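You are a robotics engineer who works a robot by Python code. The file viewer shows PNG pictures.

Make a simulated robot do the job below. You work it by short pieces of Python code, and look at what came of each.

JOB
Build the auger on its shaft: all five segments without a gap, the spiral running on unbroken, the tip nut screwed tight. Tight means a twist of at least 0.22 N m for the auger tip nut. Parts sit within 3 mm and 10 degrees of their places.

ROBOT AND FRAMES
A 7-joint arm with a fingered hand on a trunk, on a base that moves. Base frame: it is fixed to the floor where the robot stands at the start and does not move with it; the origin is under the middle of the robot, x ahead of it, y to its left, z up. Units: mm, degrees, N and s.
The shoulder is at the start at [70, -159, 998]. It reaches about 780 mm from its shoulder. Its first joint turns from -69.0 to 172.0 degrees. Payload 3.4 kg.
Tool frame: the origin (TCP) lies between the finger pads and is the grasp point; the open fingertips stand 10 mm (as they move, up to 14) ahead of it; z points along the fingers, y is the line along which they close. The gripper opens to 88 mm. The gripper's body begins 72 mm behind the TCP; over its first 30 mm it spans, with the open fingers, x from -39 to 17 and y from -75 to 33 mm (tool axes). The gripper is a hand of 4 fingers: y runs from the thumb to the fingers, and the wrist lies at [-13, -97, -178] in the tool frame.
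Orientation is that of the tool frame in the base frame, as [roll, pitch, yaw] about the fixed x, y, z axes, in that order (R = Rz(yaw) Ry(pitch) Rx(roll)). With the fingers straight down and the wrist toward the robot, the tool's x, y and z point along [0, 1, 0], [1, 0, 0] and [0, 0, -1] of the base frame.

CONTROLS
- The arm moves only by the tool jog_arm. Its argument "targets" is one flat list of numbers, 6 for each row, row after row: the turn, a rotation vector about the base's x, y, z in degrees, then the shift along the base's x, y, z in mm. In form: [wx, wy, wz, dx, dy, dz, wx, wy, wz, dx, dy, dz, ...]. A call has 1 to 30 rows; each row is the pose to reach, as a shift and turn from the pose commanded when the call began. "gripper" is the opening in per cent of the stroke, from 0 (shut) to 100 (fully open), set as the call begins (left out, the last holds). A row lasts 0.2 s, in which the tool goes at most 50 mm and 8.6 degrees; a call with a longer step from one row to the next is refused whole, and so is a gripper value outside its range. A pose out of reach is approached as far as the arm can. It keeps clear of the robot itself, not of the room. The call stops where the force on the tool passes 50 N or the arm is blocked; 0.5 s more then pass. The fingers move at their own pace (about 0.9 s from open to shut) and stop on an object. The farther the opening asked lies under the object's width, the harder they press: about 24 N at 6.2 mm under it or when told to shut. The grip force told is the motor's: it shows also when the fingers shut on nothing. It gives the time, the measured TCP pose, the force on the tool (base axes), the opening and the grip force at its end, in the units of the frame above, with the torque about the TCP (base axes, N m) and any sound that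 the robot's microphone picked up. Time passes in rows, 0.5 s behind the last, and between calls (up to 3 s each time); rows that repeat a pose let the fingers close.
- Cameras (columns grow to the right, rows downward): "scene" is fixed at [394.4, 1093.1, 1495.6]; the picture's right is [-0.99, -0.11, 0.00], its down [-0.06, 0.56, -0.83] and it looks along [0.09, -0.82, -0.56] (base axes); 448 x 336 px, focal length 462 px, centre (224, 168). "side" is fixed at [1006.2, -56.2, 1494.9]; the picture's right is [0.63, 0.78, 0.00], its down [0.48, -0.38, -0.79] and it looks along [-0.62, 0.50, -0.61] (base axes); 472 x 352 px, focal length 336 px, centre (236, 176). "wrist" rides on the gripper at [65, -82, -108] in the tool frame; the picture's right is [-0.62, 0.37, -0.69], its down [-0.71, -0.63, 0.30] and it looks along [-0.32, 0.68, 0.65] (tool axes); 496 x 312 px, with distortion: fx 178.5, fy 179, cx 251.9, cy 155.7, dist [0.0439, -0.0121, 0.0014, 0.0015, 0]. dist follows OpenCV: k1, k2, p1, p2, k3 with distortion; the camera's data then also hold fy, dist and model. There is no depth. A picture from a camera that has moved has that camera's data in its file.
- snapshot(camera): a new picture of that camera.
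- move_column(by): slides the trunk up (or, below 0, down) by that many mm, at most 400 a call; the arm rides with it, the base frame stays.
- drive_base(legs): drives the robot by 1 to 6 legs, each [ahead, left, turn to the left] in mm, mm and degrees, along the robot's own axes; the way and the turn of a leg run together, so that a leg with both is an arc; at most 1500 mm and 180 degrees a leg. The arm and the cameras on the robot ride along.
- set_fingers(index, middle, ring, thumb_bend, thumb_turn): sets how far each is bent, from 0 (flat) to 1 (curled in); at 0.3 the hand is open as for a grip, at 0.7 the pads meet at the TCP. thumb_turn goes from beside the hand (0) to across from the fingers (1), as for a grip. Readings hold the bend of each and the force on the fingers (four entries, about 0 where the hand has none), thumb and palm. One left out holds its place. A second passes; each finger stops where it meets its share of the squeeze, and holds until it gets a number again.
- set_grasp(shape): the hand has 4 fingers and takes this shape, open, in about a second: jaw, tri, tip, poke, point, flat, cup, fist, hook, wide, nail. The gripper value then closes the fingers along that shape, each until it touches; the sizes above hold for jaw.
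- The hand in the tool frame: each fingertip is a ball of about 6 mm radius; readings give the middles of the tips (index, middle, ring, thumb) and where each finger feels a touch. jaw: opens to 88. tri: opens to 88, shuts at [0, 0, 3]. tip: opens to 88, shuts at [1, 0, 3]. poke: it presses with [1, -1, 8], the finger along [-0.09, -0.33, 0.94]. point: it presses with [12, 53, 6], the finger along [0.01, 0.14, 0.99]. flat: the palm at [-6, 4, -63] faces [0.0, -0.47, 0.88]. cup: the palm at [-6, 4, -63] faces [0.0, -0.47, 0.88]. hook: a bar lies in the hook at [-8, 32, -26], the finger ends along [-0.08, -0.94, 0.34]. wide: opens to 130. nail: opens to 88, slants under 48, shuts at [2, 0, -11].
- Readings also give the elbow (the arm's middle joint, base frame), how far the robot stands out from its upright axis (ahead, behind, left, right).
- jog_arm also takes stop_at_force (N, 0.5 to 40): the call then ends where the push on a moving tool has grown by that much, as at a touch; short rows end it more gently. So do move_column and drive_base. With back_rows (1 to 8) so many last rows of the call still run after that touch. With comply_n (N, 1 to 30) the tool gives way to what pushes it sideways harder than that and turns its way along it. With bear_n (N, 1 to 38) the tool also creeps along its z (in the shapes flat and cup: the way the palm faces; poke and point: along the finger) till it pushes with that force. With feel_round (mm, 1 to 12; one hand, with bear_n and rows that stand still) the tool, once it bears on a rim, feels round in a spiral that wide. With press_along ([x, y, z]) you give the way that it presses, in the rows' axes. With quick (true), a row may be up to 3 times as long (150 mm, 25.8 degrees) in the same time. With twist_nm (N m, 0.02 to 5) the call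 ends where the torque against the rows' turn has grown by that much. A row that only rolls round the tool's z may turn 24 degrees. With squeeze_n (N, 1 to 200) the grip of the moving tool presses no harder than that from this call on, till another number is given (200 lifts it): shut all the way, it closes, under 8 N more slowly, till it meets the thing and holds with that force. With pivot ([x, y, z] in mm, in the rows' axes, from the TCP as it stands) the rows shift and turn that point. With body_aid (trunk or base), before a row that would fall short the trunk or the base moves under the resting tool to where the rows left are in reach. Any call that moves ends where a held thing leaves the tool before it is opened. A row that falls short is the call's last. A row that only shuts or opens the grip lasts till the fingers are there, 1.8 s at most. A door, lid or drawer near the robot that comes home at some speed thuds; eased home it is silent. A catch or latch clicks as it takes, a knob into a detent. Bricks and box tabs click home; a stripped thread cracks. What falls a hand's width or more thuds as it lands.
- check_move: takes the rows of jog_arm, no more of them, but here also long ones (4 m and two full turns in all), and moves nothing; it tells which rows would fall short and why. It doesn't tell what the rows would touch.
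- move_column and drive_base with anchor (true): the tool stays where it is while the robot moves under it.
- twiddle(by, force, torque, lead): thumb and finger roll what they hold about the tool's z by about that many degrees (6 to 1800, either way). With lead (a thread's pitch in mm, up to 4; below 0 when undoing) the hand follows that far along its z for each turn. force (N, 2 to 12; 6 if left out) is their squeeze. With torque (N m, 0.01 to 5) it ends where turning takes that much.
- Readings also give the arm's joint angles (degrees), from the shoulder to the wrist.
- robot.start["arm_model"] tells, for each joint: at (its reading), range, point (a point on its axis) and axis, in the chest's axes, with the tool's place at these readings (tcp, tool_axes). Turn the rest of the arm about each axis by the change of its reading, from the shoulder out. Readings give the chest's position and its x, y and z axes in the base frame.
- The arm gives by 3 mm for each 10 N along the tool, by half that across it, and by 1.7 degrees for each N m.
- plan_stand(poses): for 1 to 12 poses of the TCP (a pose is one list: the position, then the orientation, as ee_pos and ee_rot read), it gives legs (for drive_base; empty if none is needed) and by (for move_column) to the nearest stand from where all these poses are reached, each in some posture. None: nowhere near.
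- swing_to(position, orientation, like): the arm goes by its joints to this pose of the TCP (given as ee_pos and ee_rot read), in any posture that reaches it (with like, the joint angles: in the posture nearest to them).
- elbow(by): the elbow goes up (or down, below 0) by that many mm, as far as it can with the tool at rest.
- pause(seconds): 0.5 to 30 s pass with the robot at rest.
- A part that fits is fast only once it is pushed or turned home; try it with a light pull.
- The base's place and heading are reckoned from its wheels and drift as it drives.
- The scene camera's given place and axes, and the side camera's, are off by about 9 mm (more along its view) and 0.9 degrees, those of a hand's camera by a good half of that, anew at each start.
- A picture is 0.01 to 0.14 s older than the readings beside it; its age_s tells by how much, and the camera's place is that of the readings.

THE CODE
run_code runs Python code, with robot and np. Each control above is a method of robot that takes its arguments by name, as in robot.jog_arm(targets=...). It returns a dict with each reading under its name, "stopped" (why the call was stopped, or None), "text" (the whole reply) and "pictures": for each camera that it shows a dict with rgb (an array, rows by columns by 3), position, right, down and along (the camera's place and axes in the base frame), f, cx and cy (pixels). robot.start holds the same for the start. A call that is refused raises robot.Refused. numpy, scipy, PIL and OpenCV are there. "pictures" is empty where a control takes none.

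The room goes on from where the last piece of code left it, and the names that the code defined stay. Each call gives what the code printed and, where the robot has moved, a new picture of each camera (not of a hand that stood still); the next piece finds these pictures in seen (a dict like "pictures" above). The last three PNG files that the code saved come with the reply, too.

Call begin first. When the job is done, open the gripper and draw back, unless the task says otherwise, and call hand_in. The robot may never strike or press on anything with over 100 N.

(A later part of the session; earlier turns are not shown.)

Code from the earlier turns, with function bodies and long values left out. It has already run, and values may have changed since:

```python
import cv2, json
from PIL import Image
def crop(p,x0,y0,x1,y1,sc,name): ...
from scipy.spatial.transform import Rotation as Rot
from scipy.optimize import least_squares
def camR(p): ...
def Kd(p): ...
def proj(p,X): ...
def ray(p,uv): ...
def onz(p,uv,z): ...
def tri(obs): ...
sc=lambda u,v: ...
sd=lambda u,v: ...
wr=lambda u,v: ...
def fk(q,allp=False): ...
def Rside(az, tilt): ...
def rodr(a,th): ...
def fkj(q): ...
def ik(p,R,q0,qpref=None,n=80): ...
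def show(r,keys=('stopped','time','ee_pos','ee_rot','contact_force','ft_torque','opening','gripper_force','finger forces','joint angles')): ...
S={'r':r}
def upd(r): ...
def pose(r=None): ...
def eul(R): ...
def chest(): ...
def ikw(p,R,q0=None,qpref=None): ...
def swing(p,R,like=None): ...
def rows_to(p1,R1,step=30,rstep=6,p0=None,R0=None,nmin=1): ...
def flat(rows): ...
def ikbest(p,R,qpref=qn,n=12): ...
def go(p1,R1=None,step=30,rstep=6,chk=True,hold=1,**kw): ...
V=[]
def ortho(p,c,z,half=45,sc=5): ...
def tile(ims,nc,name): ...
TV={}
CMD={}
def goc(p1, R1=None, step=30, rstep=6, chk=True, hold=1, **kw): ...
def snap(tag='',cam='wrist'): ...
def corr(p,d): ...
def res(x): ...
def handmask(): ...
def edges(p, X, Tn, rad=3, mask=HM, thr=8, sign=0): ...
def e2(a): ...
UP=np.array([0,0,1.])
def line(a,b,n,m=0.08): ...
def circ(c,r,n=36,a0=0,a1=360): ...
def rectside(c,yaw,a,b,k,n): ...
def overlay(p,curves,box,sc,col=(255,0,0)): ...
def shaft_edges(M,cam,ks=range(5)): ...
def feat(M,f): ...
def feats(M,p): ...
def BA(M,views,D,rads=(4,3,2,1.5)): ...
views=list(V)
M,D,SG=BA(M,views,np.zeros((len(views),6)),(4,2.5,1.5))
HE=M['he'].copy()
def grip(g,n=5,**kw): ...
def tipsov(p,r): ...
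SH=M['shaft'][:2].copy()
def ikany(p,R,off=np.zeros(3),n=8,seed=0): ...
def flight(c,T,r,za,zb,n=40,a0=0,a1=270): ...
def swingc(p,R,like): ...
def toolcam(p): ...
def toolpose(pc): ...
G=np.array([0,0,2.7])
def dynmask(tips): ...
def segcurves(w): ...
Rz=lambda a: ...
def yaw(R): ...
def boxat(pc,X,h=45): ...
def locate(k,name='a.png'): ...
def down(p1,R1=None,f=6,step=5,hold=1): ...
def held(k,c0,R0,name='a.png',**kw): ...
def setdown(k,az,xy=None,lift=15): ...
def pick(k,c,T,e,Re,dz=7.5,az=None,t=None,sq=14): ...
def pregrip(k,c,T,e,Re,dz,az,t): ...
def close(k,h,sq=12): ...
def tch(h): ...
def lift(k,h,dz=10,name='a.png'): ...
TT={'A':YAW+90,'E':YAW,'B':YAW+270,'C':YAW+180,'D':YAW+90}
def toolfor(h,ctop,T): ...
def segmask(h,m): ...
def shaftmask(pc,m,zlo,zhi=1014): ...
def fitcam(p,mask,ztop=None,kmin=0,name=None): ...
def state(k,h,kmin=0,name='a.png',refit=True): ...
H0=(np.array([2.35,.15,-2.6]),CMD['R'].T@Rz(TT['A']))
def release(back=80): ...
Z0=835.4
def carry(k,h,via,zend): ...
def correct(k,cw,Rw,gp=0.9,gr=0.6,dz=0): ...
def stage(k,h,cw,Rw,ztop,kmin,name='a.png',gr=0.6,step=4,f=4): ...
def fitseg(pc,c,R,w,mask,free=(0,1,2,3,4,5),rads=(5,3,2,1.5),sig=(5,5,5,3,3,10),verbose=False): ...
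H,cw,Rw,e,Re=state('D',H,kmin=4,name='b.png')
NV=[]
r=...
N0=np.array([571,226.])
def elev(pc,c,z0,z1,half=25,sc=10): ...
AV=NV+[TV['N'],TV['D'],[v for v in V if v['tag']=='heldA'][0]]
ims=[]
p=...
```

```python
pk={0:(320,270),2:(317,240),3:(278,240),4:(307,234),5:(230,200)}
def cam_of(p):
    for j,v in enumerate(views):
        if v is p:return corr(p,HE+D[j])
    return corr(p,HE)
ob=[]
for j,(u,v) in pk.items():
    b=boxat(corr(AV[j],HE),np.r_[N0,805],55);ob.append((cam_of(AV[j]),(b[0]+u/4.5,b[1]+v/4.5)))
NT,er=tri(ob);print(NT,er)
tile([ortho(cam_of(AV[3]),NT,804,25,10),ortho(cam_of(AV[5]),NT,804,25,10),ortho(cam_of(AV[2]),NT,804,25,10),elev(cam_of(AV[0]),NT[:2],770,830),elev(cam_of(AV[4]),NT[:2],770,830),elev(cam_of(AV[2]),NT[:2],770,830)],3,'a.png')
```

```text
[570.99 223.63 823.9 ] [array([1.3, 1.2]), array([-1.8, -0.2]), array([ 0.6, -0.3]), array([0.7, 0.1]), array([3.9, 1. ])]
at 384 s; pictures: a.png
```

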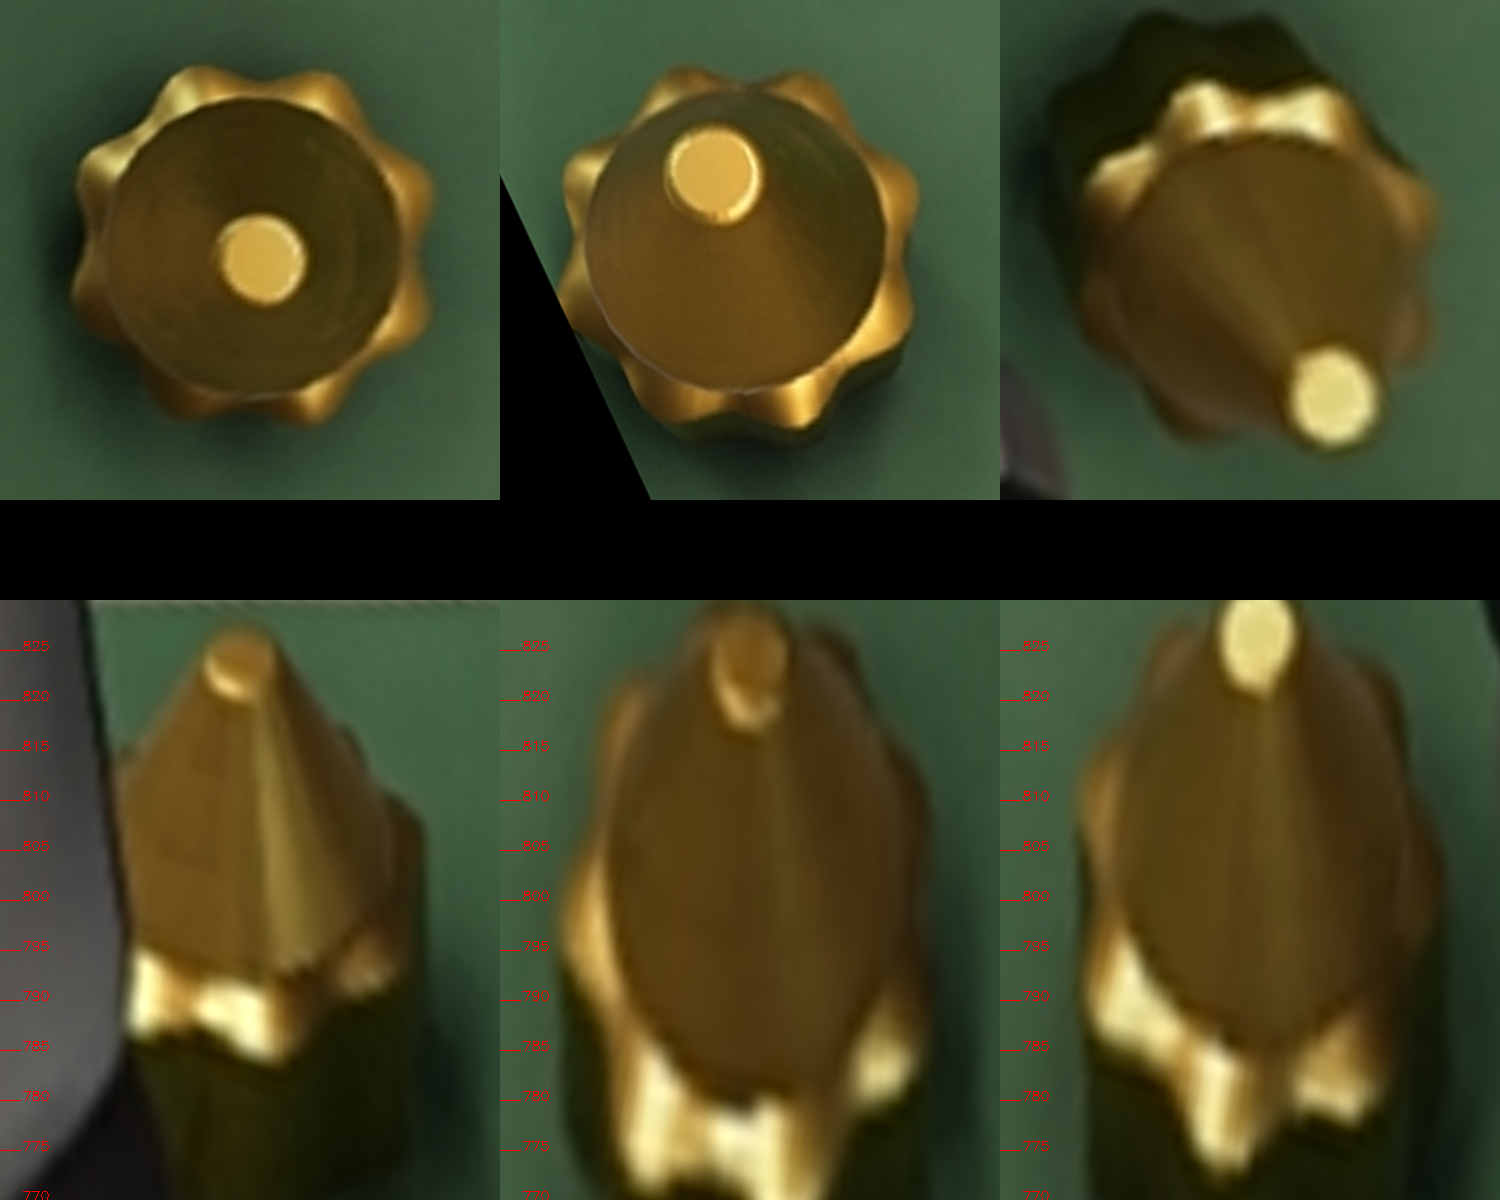

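```python
ND=np.array([20.5,15,40,3.9,19,16.3,17.5]) # cone base z,r; top z,r; lobe r, root r, lobe top z
def lobes(z,nd,n=96):
    a=np.arange(n)*360/n;f=lambda a:((nd[4]+nd[5])/2+(nd[4]-nd[5])/2*np.cos(np.radians(8*a)))[:,None]*e2(a)+UP*z
    X=f(a);Tn=f(a+.1)-X;return X,Tn/np.linalg.norm(Tn,axis=1)[:,None],a
def nutcurves(nd,cl,bottom=False):
    a0=np.degrees(np.arctan2(cl[1],cl[0]));el=np.degrees(np.arctan2(cl[2]-20,np.hypot(cl[0],cl[1])))
    sp=180 if el>66 else 110
    cs=[circ(UP*nd[0],nd[1],40,a0-sp,a0+sp),circ(UP*nd[2],nd[3],14)]
    X,Tn,a=lobes(nd[6],nd);d=np.abs((a-a0+180)%360-180)
    k=(d>95)&(d<135) if el<66 else d>=0
    cs.append((X[k],Tn[k]))
    if bottom:
        X,Tn,a=lobes(0.3,nd);k=d<65;cs.append((X[k],Tn[k]))
    return np.vstack([c[0] for c in cs]),np.vstack([c[1] for c in cs])
vs=[cam_of(AV[j]) for j in (2,3,4,5)]
x=np.r_[571.3,223.7,20,ND,np.zeros(12)]
for rad in (4,3,2,1.5):
    ob=[]
    cur=lambda x,j:[a@Rz(x[2]).T for a in nutcurves(x[3:10],cls[j])]
    cls=[Rz(x[2]).T@(pc['position']-np.r_[x[:2],784.4]) for pc in vs]
    off=lambda x,j:np.r_[x[:2],784.4]+x[10+3*j:13+3*j]
    for j,pc in enumerate(vs):
        X,Tn=cur(x,j);ob.append(edges(pc,X+off(x,j),Tn,rad,None))
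    o=least_squares(lambda x:np.r_[np.concatenate([((proj(vs[j],cur(x,j)[0][i]+off(x,j))-uv)*nn).sum(1) for j,(i,uv,nn) in enumerate(ob)]),x[10:]*0.6,(x[3:10]-ND)*0.3],x,loss='cauchy',f_scale=.2*rad);x=o.x
print(x,np.median(abs(o.fun)))
tile([overlay(pc,[cur(x,j)[0]+off(x,j)],boxat(pc,np.r_[N0,805],55),4.5) for j,pc in enumerate(vs)],2,'a.png')
ND=x[3:10].copy();NX=x[:3].copy()
```

```text
[570.57 223.49  19.74  22.63  14.7   39.68   3.86  18.76  16.3   20.68   0.05  -0.97   1.17   0.21   0.36   0.11   0.02   0.05  -0.85  -0.48  -0.08   0.03] 0.1360122321055032
at 384 s; pictures: a.png
```

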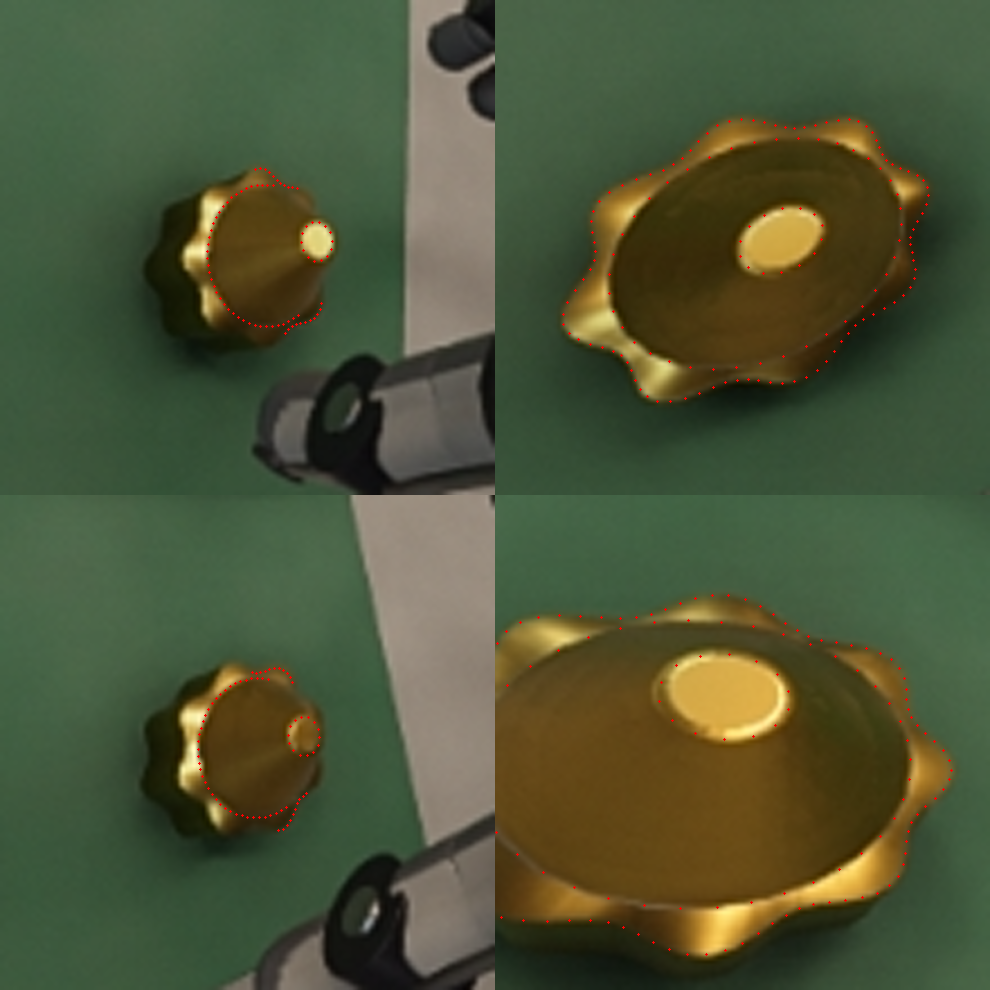

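```python
def fitnut(pc,c,R,mask,free=(0,1,2,3,4,5),rads=(4,3,2,1.5),sig=(2,2,1.5,2,2,8),bottom=False):
    X,Tn=nutcurves(ND,R.T@(pc['position']-c),bottom)
    free=list(free);x=np.zeros(len(free));sig=np.array(sig,float)[free]
    def P(x):
        d=np.zeros(6);d[free]=x;R1=R@Rot.from_rotvec(d[3:],degrees=True).as_matrix()
        return c+R@(d[:3]+UP*12)-R1@(UP*12),R1
    for rad in rads:
        c1,R1=P(x);i,uv,nn=edges(pc,c1+X@R1.T,Tn@R1.T,rad,mask,thr=5)
        def res(x):
            c1,R1=P(x);return np.r_[((proj(pc,c1+X[i]@R1.T)-uv)*nn).sum(1),0.3*x/sig]
        o=least_squares(res,x,loss='cauchy',f_scale=0.15*rad);x=o.x
    c1,R1=P(x);sd=np.sqrt(np.diag(np.linalg.inv(o.jac.T@o.jac)))*0.3
    return c1,R1,dict(n=len(i),inl=int((abs(o.fun[:len(i)])<.5).sum()),med=round(float(np.median(abs(o.fun))),2),sd=sd),[c1+X[i]@R1.T]
def heldnut(c,R,name='a.png',**kw):
    p=snap('heldN');pt=toolcam(p)
    c,R,info,cv=fitnut(pt,c,R,dynmask(S['r']['fingertips']),**kw);Rw=CMD['R']@R
    print('nut in tool',c,'lean',np.degrees(Rw[:2,2]),'yaw',round(yaw(Rw),1),info)
    if name:Image.fromarray(overlay(pt,cv,boxat(pt,c+R@(UP*15),55),7)).save(name)
    return c,R
r=grip(66,n=2)
R=Rside(87.2,90);nb=np.r_[NX[:2],784.4]
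goc(nb+UP*50-R@G,R,step=8,rstep=4)
r=down(nb+UP*16-R@G,hold=2);show(r)
c0=G+R.T@(-UP*12);HN=(G+R.T@(-UP*16),R.T@Rz(NX[2]))
for it in range(2):
    HN=heldnut(*HN,free=(0,1,2,5),bottom=True)
    d=R@(HN[0]-c0);print(d)
    if np.linalg.norm(d)<0.8:break
    r=down(CMD['p']+d,hold=2);HN=(c0,HN[1])
HN=heldnut(*HN,free=(0,1,2,5),bottom=True)
r=grip(0,n=9,squeeze_n=12);print(r['finger forces'],r['fingertips'],r.get('touch'),r['opening'],r.get('mean force'))
HN=heldnut(*HN,'b.png',bottom=True)
```

```text
{'stopped': None, 'time': 389.5, 'ee_pos': [569.7, 224.8, 800.5], 'ee_rot': [179.9, -0.1, 87.1], 'contact_force': [0.4, -0.3, 0.1], 'ft_torque': [0.0, -0.02, 0.0], 'opening': 60.3, 'gripper_force': 0.1, 'finger forces': [0.0, 0.0, 0.1, 0.1, 0.0, 0.0], 'joint angles': [130.4, 51.0, -3.1, 112.8, 10.3, 26.4, -50.7]}
nut in tool [-0.99  1.66 16.27] lean [-0. -0.] yaw 21.8 {'n': 73, 'inl': 47, 'med': 0.24, 'sd': array([0.2 , 0.38, 0.43, 1.19])}
[ 1.61 -1.07 -1.57]
nut in tool [-0.97  0.81 16.79] lean [-0. -0.] yaw 19.7 {'n': 83, 'inl': 46, 'med': 0.32, 'sd': array([0.16, 0.3 , 0.39, 0.81])}
[ 0.76 -1.01 -2.09]
nut in tool [ 0.29 -0.67 11.9 ] lean [0. 0.] yaw 19.0 {'n': 67, 'inl': 43, 'med': 0.26, 'sd': array([0.19, 0.25, 0.32, 0.75])}
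[4.9, 3.8, 0.0, 0.0, 8.6, 0.0] [[7.6, 17.6, 3.7], [-6.3, 17.1, 2.9], [-21.2, -3.4, -54.5], [1.1, -23.1, 2.4]] [[7.4, 15.4, 3.2], [-4.5, 14.3, 3.2], None, [1.1, -18.8, 2.2]] 27.0 [0.14, -0.28, -0.16]
nut in tool [ 1.79 -0.08 10.99] lean [-3.21  2.81] yaw 24.1 {'n': 48, 'inl': 38, 'med': 0.14, 'sd': array([0.27, 0.5 , 0.74, 0.48, 0.57, 0.9 ])}
at 395 s; pictures: scene, wrist, side, a.png, b.png
```

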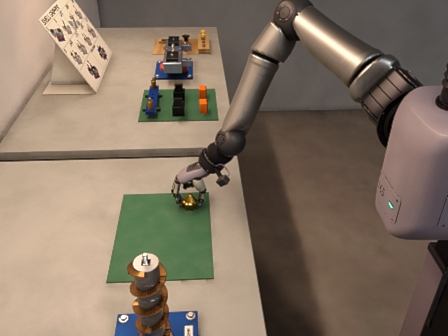

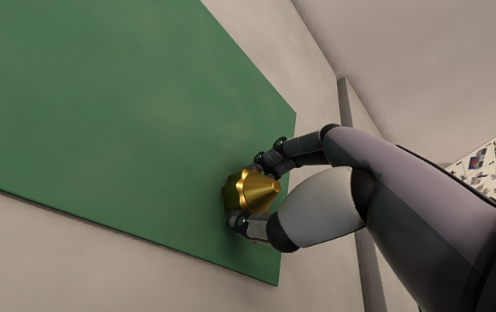

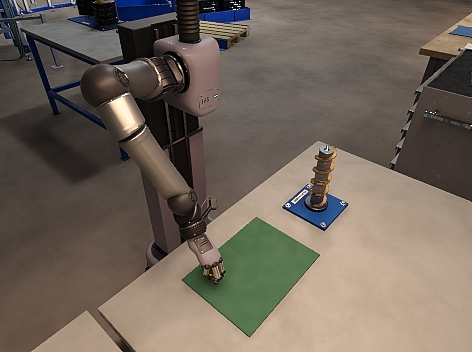

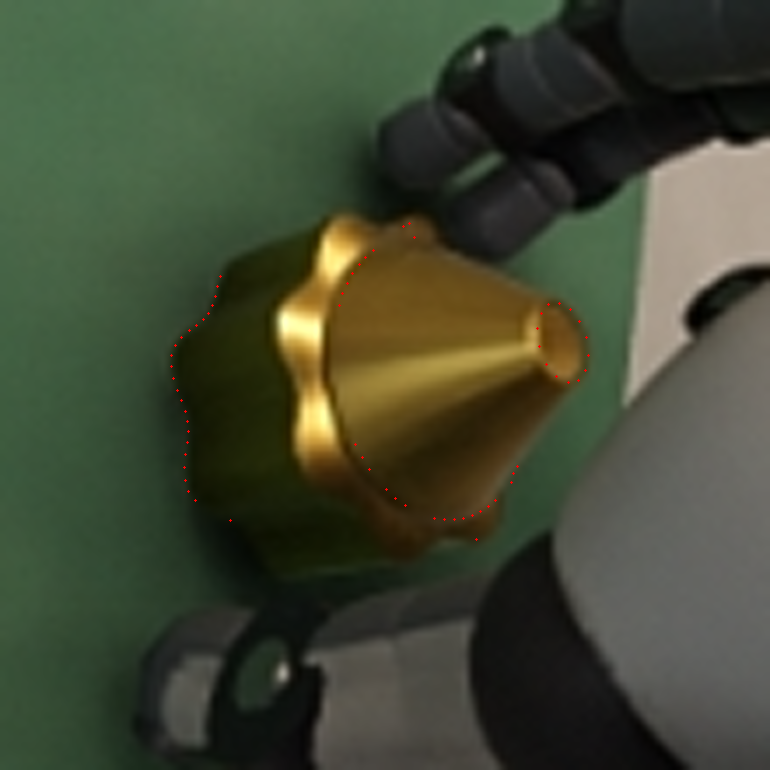

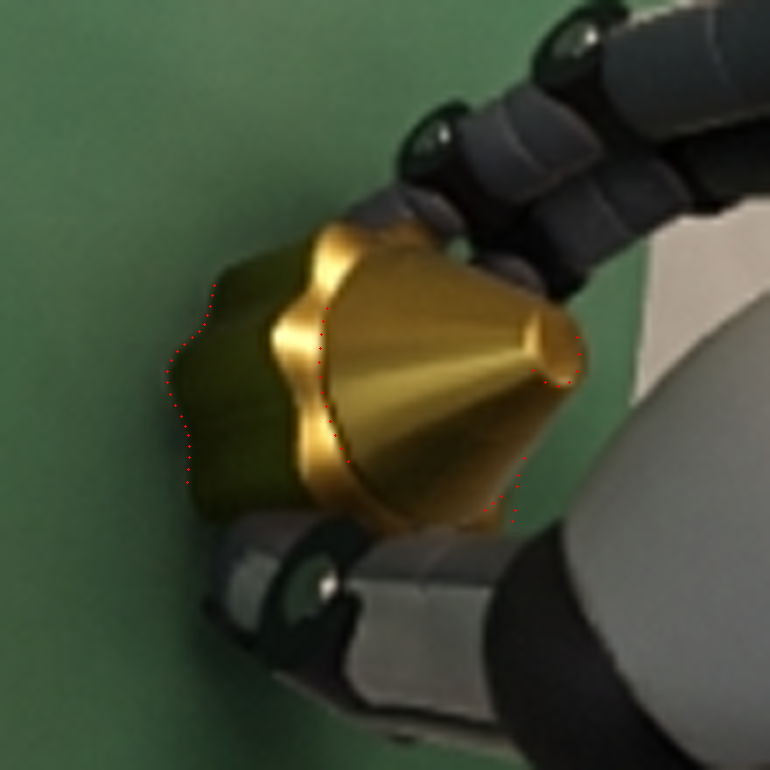

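```python
REF=V[-1]
NM=np.zeros((312,496),np.uint8)
cv2.fillPoly(NM,[np.array([(222,211),(250,209),(274,211),(280,195),(300,175),(340,175),(340,270),(222,270)])],1)
cv2.fillPoly(NM,[np.array([(246,169),(246,150),(300,140),(300,178),(276,177),(260,168)])],1)
def heldnut(c,R,name='a.png',p=None,**kw):
    p=p or snap('heldN');pt=toolcam(p)
    c,R,info,cv=fitnut(pt,c,R,NM,**kw);Rw=CMD['R']@R
    print('nut in tool',c,'lean',np.degrees(Rw[:2,2]),'yaw',round(yaw(Rw),1),info)
    if name:Image.fromarray(overlay(pt,cv,(195,135,305,245),7)).save(name)
    return c,R
HN=heldnut(np.array([1,-2.3,12.5]),CMD['R'].T@Rz(21),'a.png',REF,free=(0,1,2,5),bottom=True,sig=(1,1,1,2,2,5),rads=(2.5,2,1.5))
HNr=heldnut(*HN,None,REF,bottom=True,sig=(1,1,1,2,2,5),rads=(2,1.5))
r=goc(CMD['p']+UP*12,step=4,hold=4);print(r.get('mean force'),r['finger forces'],r.get('touch'))
HN1=heldnut(*HN,'b.png',bottom=True,sig=(1,1,1,2,2,5),rads=(2,1.5))
```

```text
nut in tool [ 2.45 -1.5  12.31] lean [0. 0.] yaw 13.4 {'n': 61, 'inl': 44, 'med': 0.24, 'sd': array([0.23, 0.39, 0.46, 1.6 ])}
nut in tool [ 2.27 -1.68 11.92] lean [-0.06  0.75] yaw 11.8 {'n': 64, 'inl': 42, 'med': 0.11, 'sd': array([0.2 , 0.25, 0.34, 0.34, 0.5 , 1.08])}
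[-0.07, 0.05, -1.94] [6.7, 4.7, 0.1, 0.0, 11.0, 0.0] [[7.2, 14.8, 2.8], [-4.8, 14.4, 3.5], None, [1.0, -19.4, 3.3]]
nut in tool [ 4.53 -2.2   9.72] lean [-1.93 -0.57] yaw 11.1 {'n': 56, 'inl': 40, 'med': 0.21, 'sd': array([0.29, 0.38, 0.37, 0.45, 0.54, 1.61])}
at 396 s; pictures: scene, wrist, side, a.png, b.png
```

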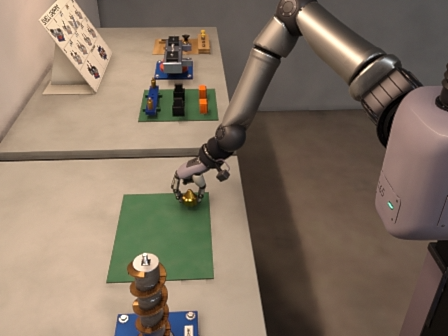

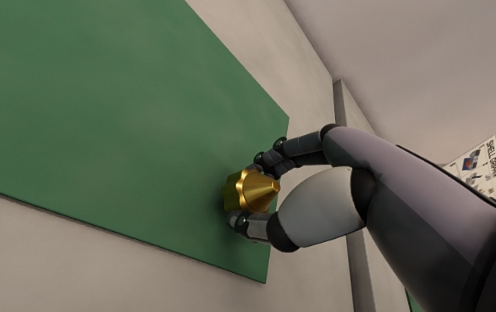

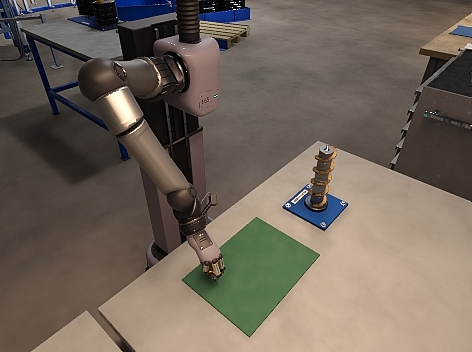

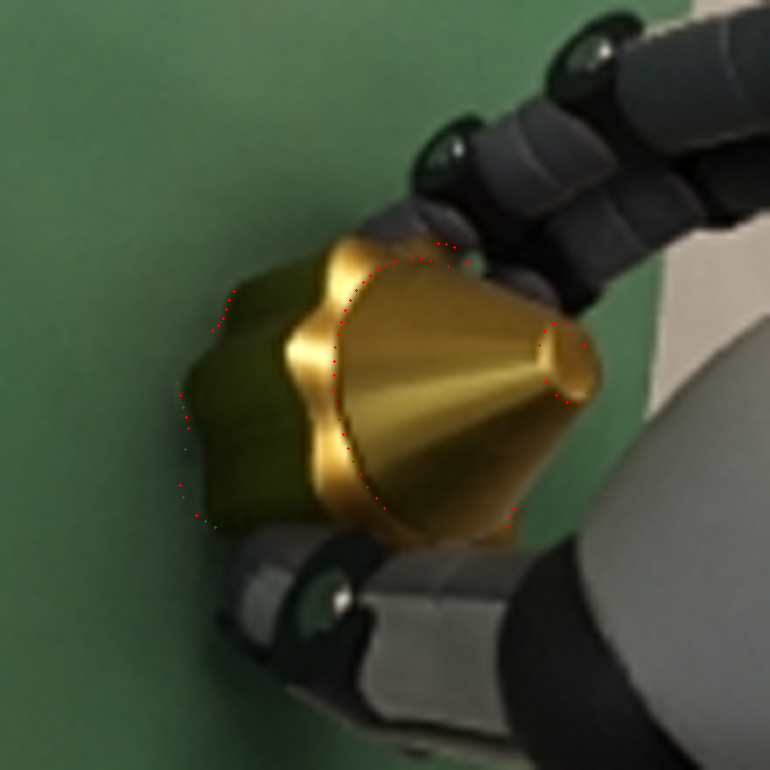

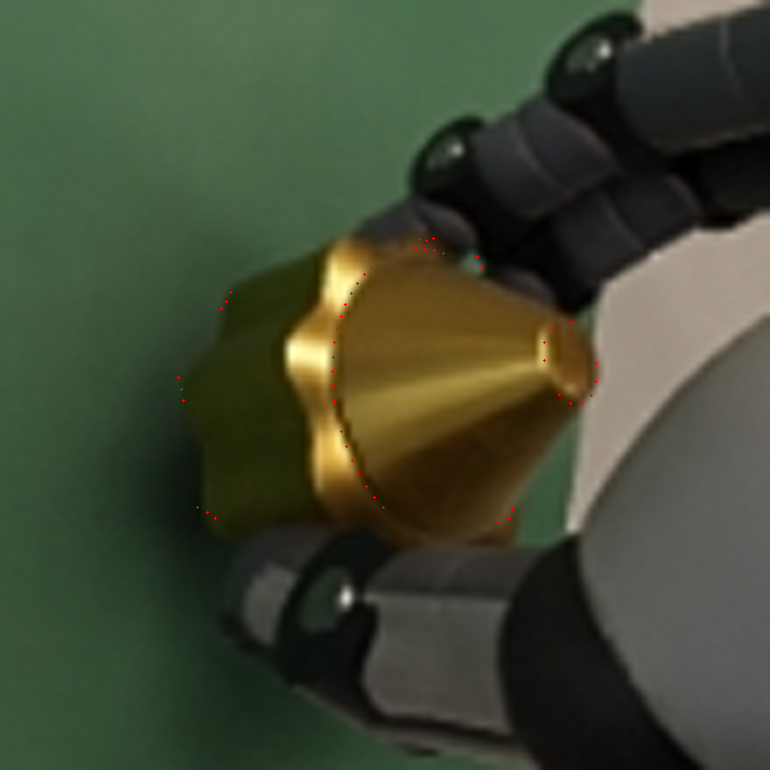

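```python
tt=[]
for i in range(5):
    r=upd(robot.pause(seconds=0.5));tt.append([r['touch'][j] for j in (0,1,3)])
print(np.mean(tt,0),np.std(tt,0))
NB=np.array([1.1,-2.3,12.5])
goc(np.r_[CMD['p'][:2],880],step=15,hold=0)
goc([600,400,980],Rside(130,90),step=22,rstep=5,hold=0)
R=Rside(205,90)
p1=np.r_[SH,1030]-R@NB
r=goc([600,520,1055],Rside(180,90),step=22,rstep=5,hold=0)
r=goc(p1,R,step=15,rstep=4,hold=3);show(r);print(r.get('touch'))
def camstate(name='a.png',nb=None):
    p=snap('stN');hm=dynmask(S['r']['fingertips']);S['hm']=hm;m=hm.copy();cv2.circle(m,(252,190),36,1,-1)
    pc0=corr(p,HE)
    X=np.vstack([circ(np.r_[SH,z],31,24)[0] for z in (800,998)])
    cv2.fillConvexPoly(m,cv2.convexHull(proj(pc0,X).astype(np.int32)),1)
    pc,d,X,med=fitcam(p,m,None,9)
    e,Re=toolpose(pc);b=e+Re@(NB if nb is None else nb)
    # top face of D as a check
    c,R,info,cv=fitseg(pc,np.r_[SH,995.6],Rz(TT['D']),M['D'][3],cv2.circle(hm.copy(),(252,190),33,1,-1),free=(0,1,2),sig=(1,1,1,1,1,1),rads=(2,1.5)) if b[2]>1020 else (None,)*4
    print('cam d',d,len(X),med,'nut bottom-SH',b[:2]-SH,'z',round(b[2],1),'tool-cmd',e-CMD['p'],'D',c,info)
    if name:Image.fromarray(overlay(pc,[X],(80,70,350,312),4)).save(name)
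    return b,e,Re
b,e,Re=camstate()
print(robot.check_move(targets=flat(rows_to(CMD['p'],Rside(70,90),30,6,CMD['p'],CMD['R'])))['text'])
```

```text
[[  7.82  14.98   3.38]
 [ -4.66  13.96   2.78]
 [  1.   -18.2    2.1 ]] [[0.82 0.07 0.81]
 [0.48 0.22 0.37]
 [0.46 0.56 0.82]]
{'stopped': None, 'time': 408.2, 'ee_pos': [563.6, 627.6, 1041.8], 'ee_rot': [180.0, 0.1, -155.0], 'contact_force': [0.7, -0.6, -2.3], 'ft_torque': [0.03, 0.02, 0.04], 'opening': 26.2, 'gripper_force': 12.0, 'finger forces': [7.9, 4.3, 0.0, 0.0, 11.8, 0.0], 'joint angles': [126.9, 5.9, 38.7, 69.0, 4.0, -62.8, -86.6]}
[[7.3, 14.4, 2.9], [-4.6, 14.2, 3.2], None, [1.8, -18.8, 2.4]]
cam d [-0.14  0.89  0.28 -0.03  0.01  0.01] 42 0.06 nut bottom-SH [ 2.89 -2.11] z 1027.1 tool-cmd [ 2.86 -2.11 -2.89] D [562.06 627.81 994.66] {'n': 69, 'inl': 50, 'med': 0.23, 'sd': array([0.26, 0.18, 0.64])}
every row is in reach
fingertips at the last pose, as now bent (base frame): [[583.0, 631.0, 1037.0], [577.0, 618.0, 1037.0], [553.0, 611.0, 1096.0], [542.0, 639.0, 1038.0]]
at 408 s; pictures: scene, wrist, side, a.png
```

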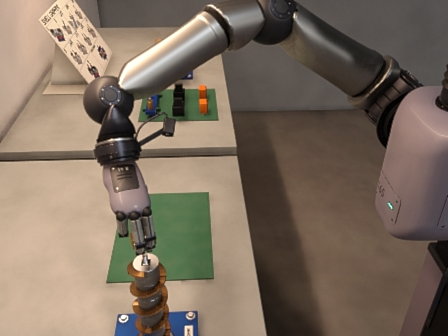

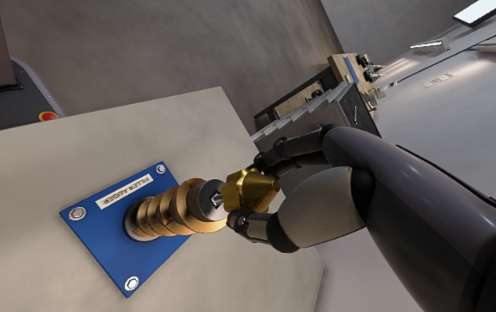

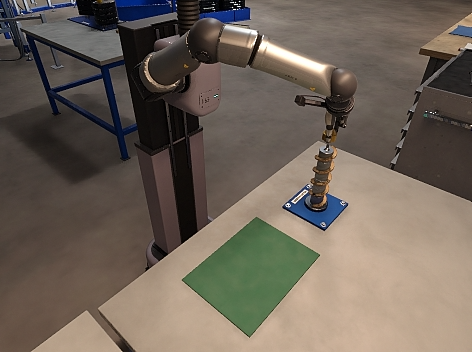

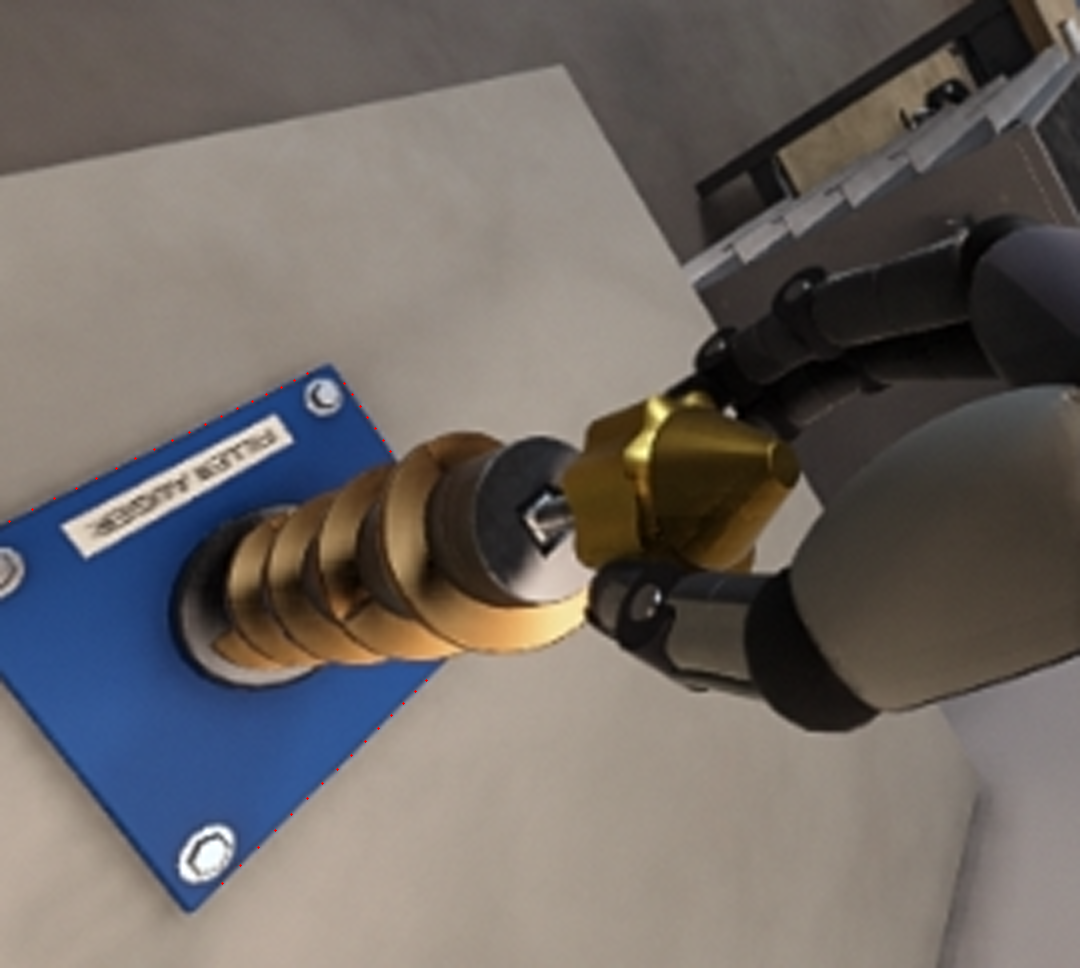

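```python
r=goc(CMD['p']+[-2.7,2.4,-4],step=3,hold=3);show(r)
b,e,Re=camstate(None)
p=V[-1]
ims=[]
for q in (REF,p):
    pt=toolcam(q);Rn=Rside(87.2,90).T@Rz(20)
    X=np.vstack([lobes(0,ND)[0][::2],circ(UP*ND[2],ND[3],14)[0],circ(UP*ND[0],ND[1],30)[0]])
    ims.append(overlay(pt,[NB+X@Rn.T],(195,135,305,245),7))
tile(ims,2,'a.png')
q=snap('s','scene');crop(q,115,215,175,285,12,'b.png')
```

```text
{'stopped': None, 'time': 409.4, 'ee_pos': [560.4, 631.1, 1036.1], 'ee_rot': [180.0, 0.1, -155.0], 'contact_force': [0.5, 0.4, -2.7], 'ft_torque': [0.04, 0.0, 0.01], 'opening': 26.2, 'gripper_force': 12.2, 'finger forces': [7.9, 4.3, 0.1, 0.0, 11.7, 0.0], 'joint angles': [126.9, 5.6, 38.8, 69.9, 4.0, -61.7, -86.4]}
cam d [ 0.26 -0.18  0.16  0.02  0.04  0.01] 41 0.04 nut bottom-SH [-0.91  0.91] z 1022.9 tool-cmd [ 1.75 -1.49 -3.11] D [561.89 627.21 995.13] {'n': 64, 'inl': 51, 'med': 0.18, 'sd': array([0.22, 0.14, 0.5 ])}
at 409 s; pictures: scene, wrist, side, a.png, b.png
```

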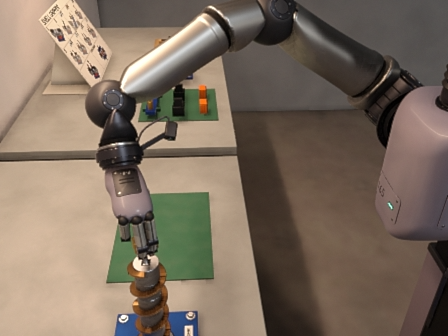

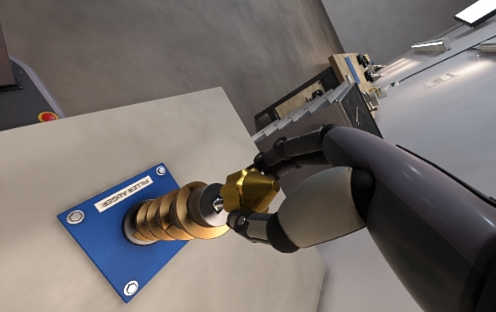

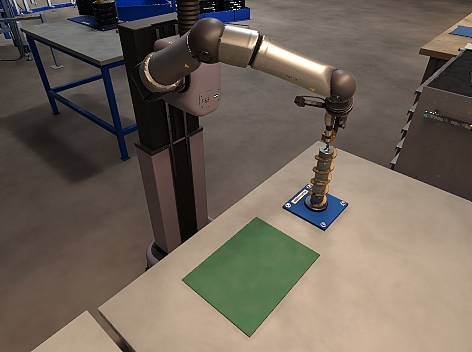

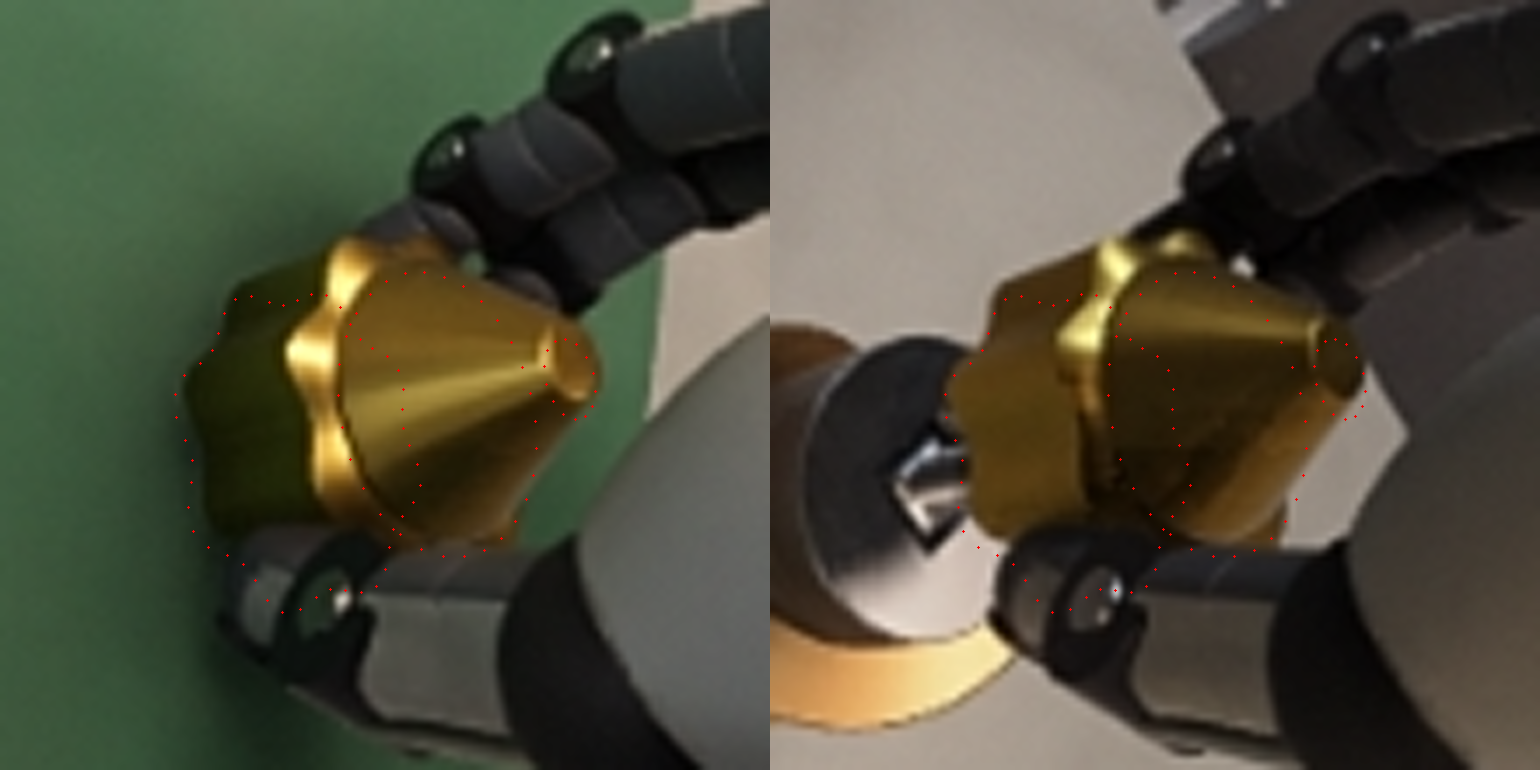

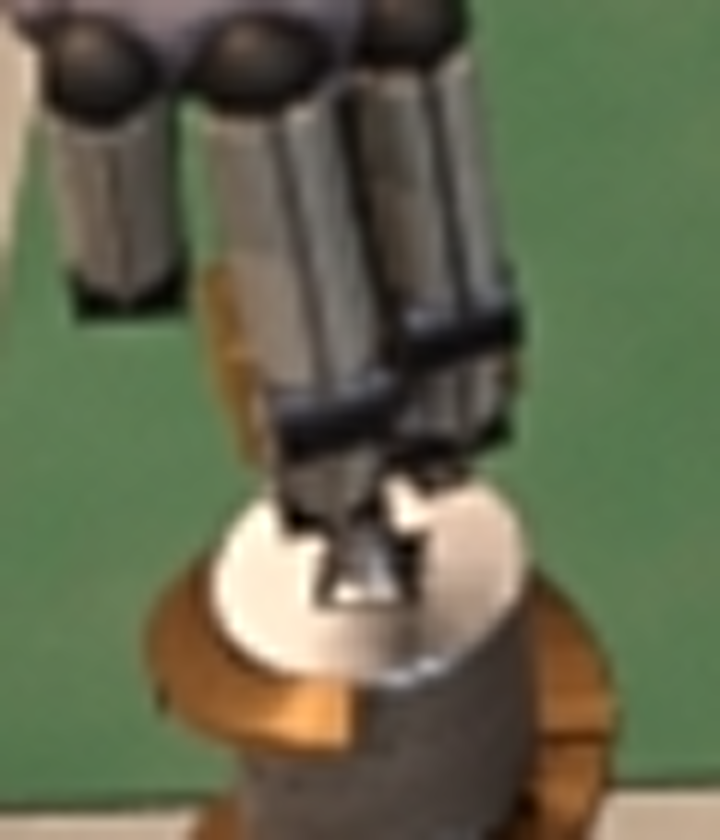

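```python
NB=np.array([1.8,-1.8,12.3])
r=goc(CMD['p']+[1.0,-0.8,-5],step=3,hold=2)
b,e,Re=camstate(None)
r=down(CMD['p']-UP*18,f=3,step=0.8,hold=2);print(r['text'])
b,e,Re=camstate()
```

```text
cam d [ 0.34  0.09  0.49  0.02  0.03 -0.02] 41 0.05 nut bottom-SH [-0.6   1.22] z 1018.4 tool-cmd [ 1.92 -0.53 -2.8 ] D None None
STOPPED stopped in row 15: the force on the tool changed by as much as was asked; the commanded pose now lies on the row's line, as far along as the tool got
time: 414.7
ee_pos: [561.1, 631.8, 1021.7]
ee_rot: [-179.9, 0.1, -155.0]
contact_force: [0.3, -0.8, 0.2]
ft_torque: [-0.02, 0.01, 0.0]
opening: 26.5
gripper_force: 12.1
shape: tri
bend: [0.6, 0.61, 1.0, 0.55, 1.0]
finger forces: [6.9, 5.4, 0.0, 0.0, 11.9, 0.0]
fingertips: [[6.9, 18.8, 3.6], [-6.7, 16.3, 3.4], [-20.6, -2.9, -55.9], [-0.3, -23.2, 1.9]]
touch: [[7.5, 13.7, 3.4], [-4.0, 14.9, 4.8], -, [1.2, -19.5, 2.5]]
joint angles: [125.5, 5.5, 38.7, 70.2, 3.7, -60.3, -87.2]
elbow: [404.5, 359.9, 1284.7]
joints allow a turn about the tool's z of: [70.0, -50.0]
trunk travel left (down, up): [-766.0, 74.0]
robot x, y, heading: [68.8, 472.7, 9.5]
stands out: [596.0, 256.0, 257.0, 265.0]
chest position: [72.0, 474.0, 1142.9]
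chest axes: [[0.9865, 0.1636, -0.0009], [-0.1636, 0.9865, 0.0007], [0.001, -0.0006, 1.0]]
stops so far: 1
stopped in row 15: the force on the tool changed by as much as was asked; the commanded pose now lies on the row's line, as far along as the tool got
cam d [ 0.78  0.48 -0.05 -0.14  0.02 -0.02] 41 0.05 nut bottom-SH [-1.3   1.79] z 1009.6 tool-cmd [ 0.98 -0.55  0.2 ] D None None
at 415 s; pictures: scene, wrist, side, a.png
```

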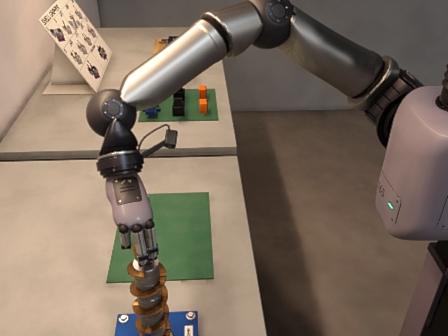

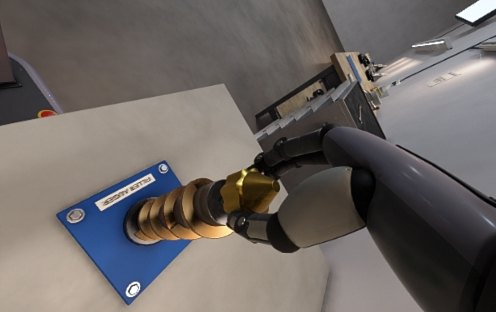

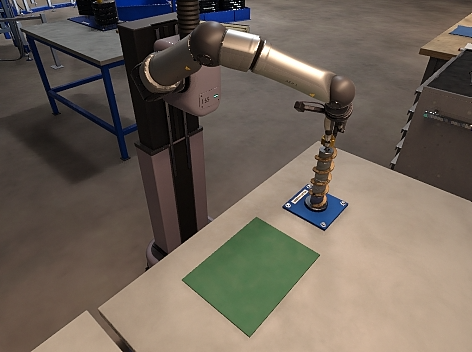

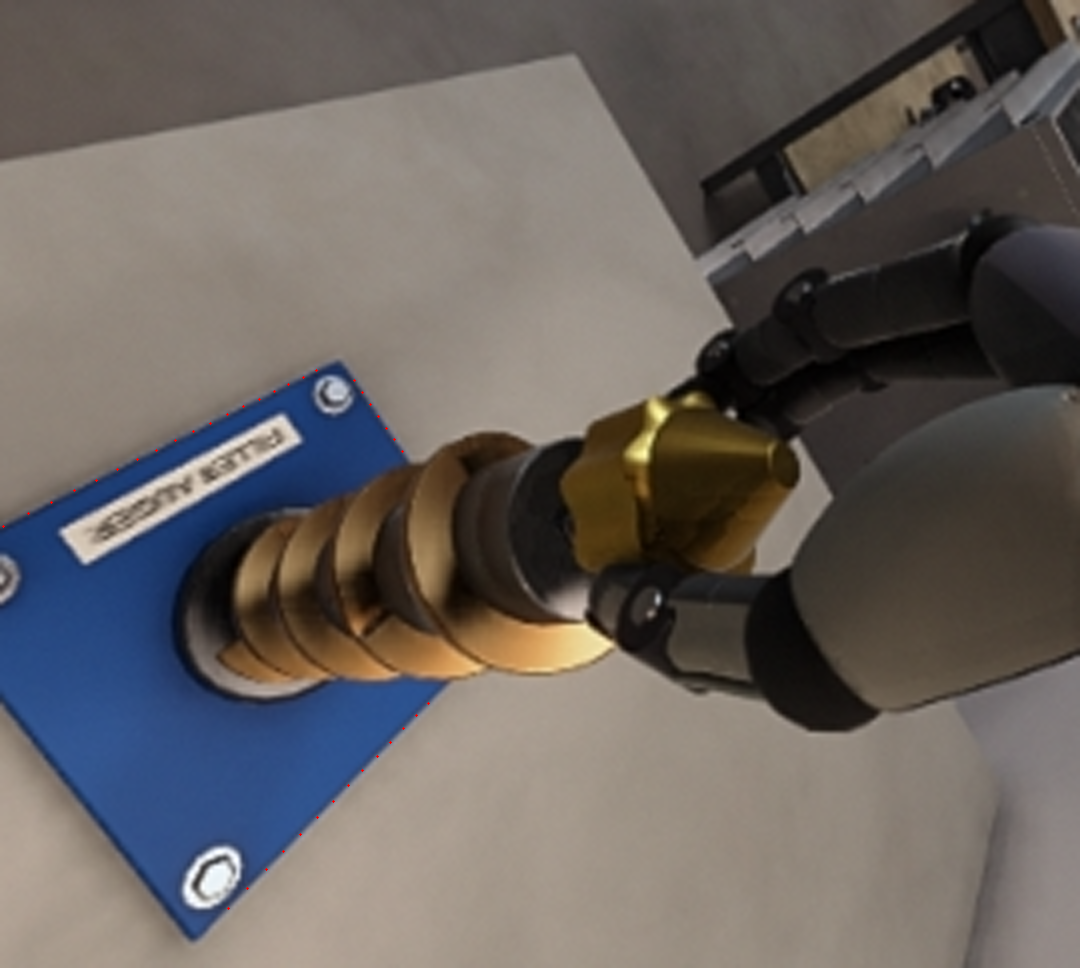

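```python
r=goc(CMD['p']+[1.2,-1.7,3],step=2,hold=3);print(r.get('mean force'))
b,e,Re=camstate(None)
d=b[:2]-SH
if np.linalg.norm(d)>0.8:
    r=goc(CMD['p']-np.r_[d*0.8,0],hold=3);b,e,Re=camstate(None)
r=down(CMD['p']-UP*16,f=3.5,step=0.8,hold=2);show(r)
b,e,Re=camstate()
r=upd(robot.pause(seconds=1));print(r['contact_force'],r.get('mean force'),r['ft_torque'])
```

```text
[-0.19, -0.35, -1.78]
cam d [-0.07  1.15 -0.12 -0.02 -0.01 -0.01] 41 0.05 nut bottom-SH [ 0.93 -0.35] z 1011.9 tool-cmd [ 2.04 -1.   -0.55] D None None
cam d [ 0.31  1.32  0.01 -0.02  0.03 -0.01] 41 0.05 nut bottom-SH [-0.4   0.05] z 1011.7 tool-cmd [ 1.45 -0.9  -0.7 ] D None None
STOPPED stopped in row 17: the force on the tool changed by as much as was asked; the commanded pose now lies on the row's line, as far along as the tool got
{'stopped': "stopped in row 17: the force on the tool changed by as much as was asked; the commanded pose now lies on the row's line, as far along as the tool got", 'time': 420.7, 'ee_pos': [563.5, 630.8, 1012.2], 'ee_rot': [-179.9, 0.1, -155.0], 'contact_force': [3.2, 2.1, -3.8], 'ft_torque': [0.01, -0.04, 0.0], 'opening': 25.3, 'gripper_force': 12.1, 'finger forces': [6.9, 5.9, 0.0, 0.0, 11.4, 0.0], 'joint angles': [124.6, 5.8, 38.5, 70.8, 3.4, -59.2, -87.9]}
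cam d [ 0.04  2.1   0.36  0.02  0.01 -0.03] 40 0.04 nut bottom-SH [0.76 0.28] z 999.5 tool-cmd [ 0.66 -1.09 -0.37] D None None
[2.4, 1.5, -3.9] [3.22, 1.84, -4.24] [0.02, 0.0, -0.05]
at 422 s; pictures: scene, wrist, side, a.png
```

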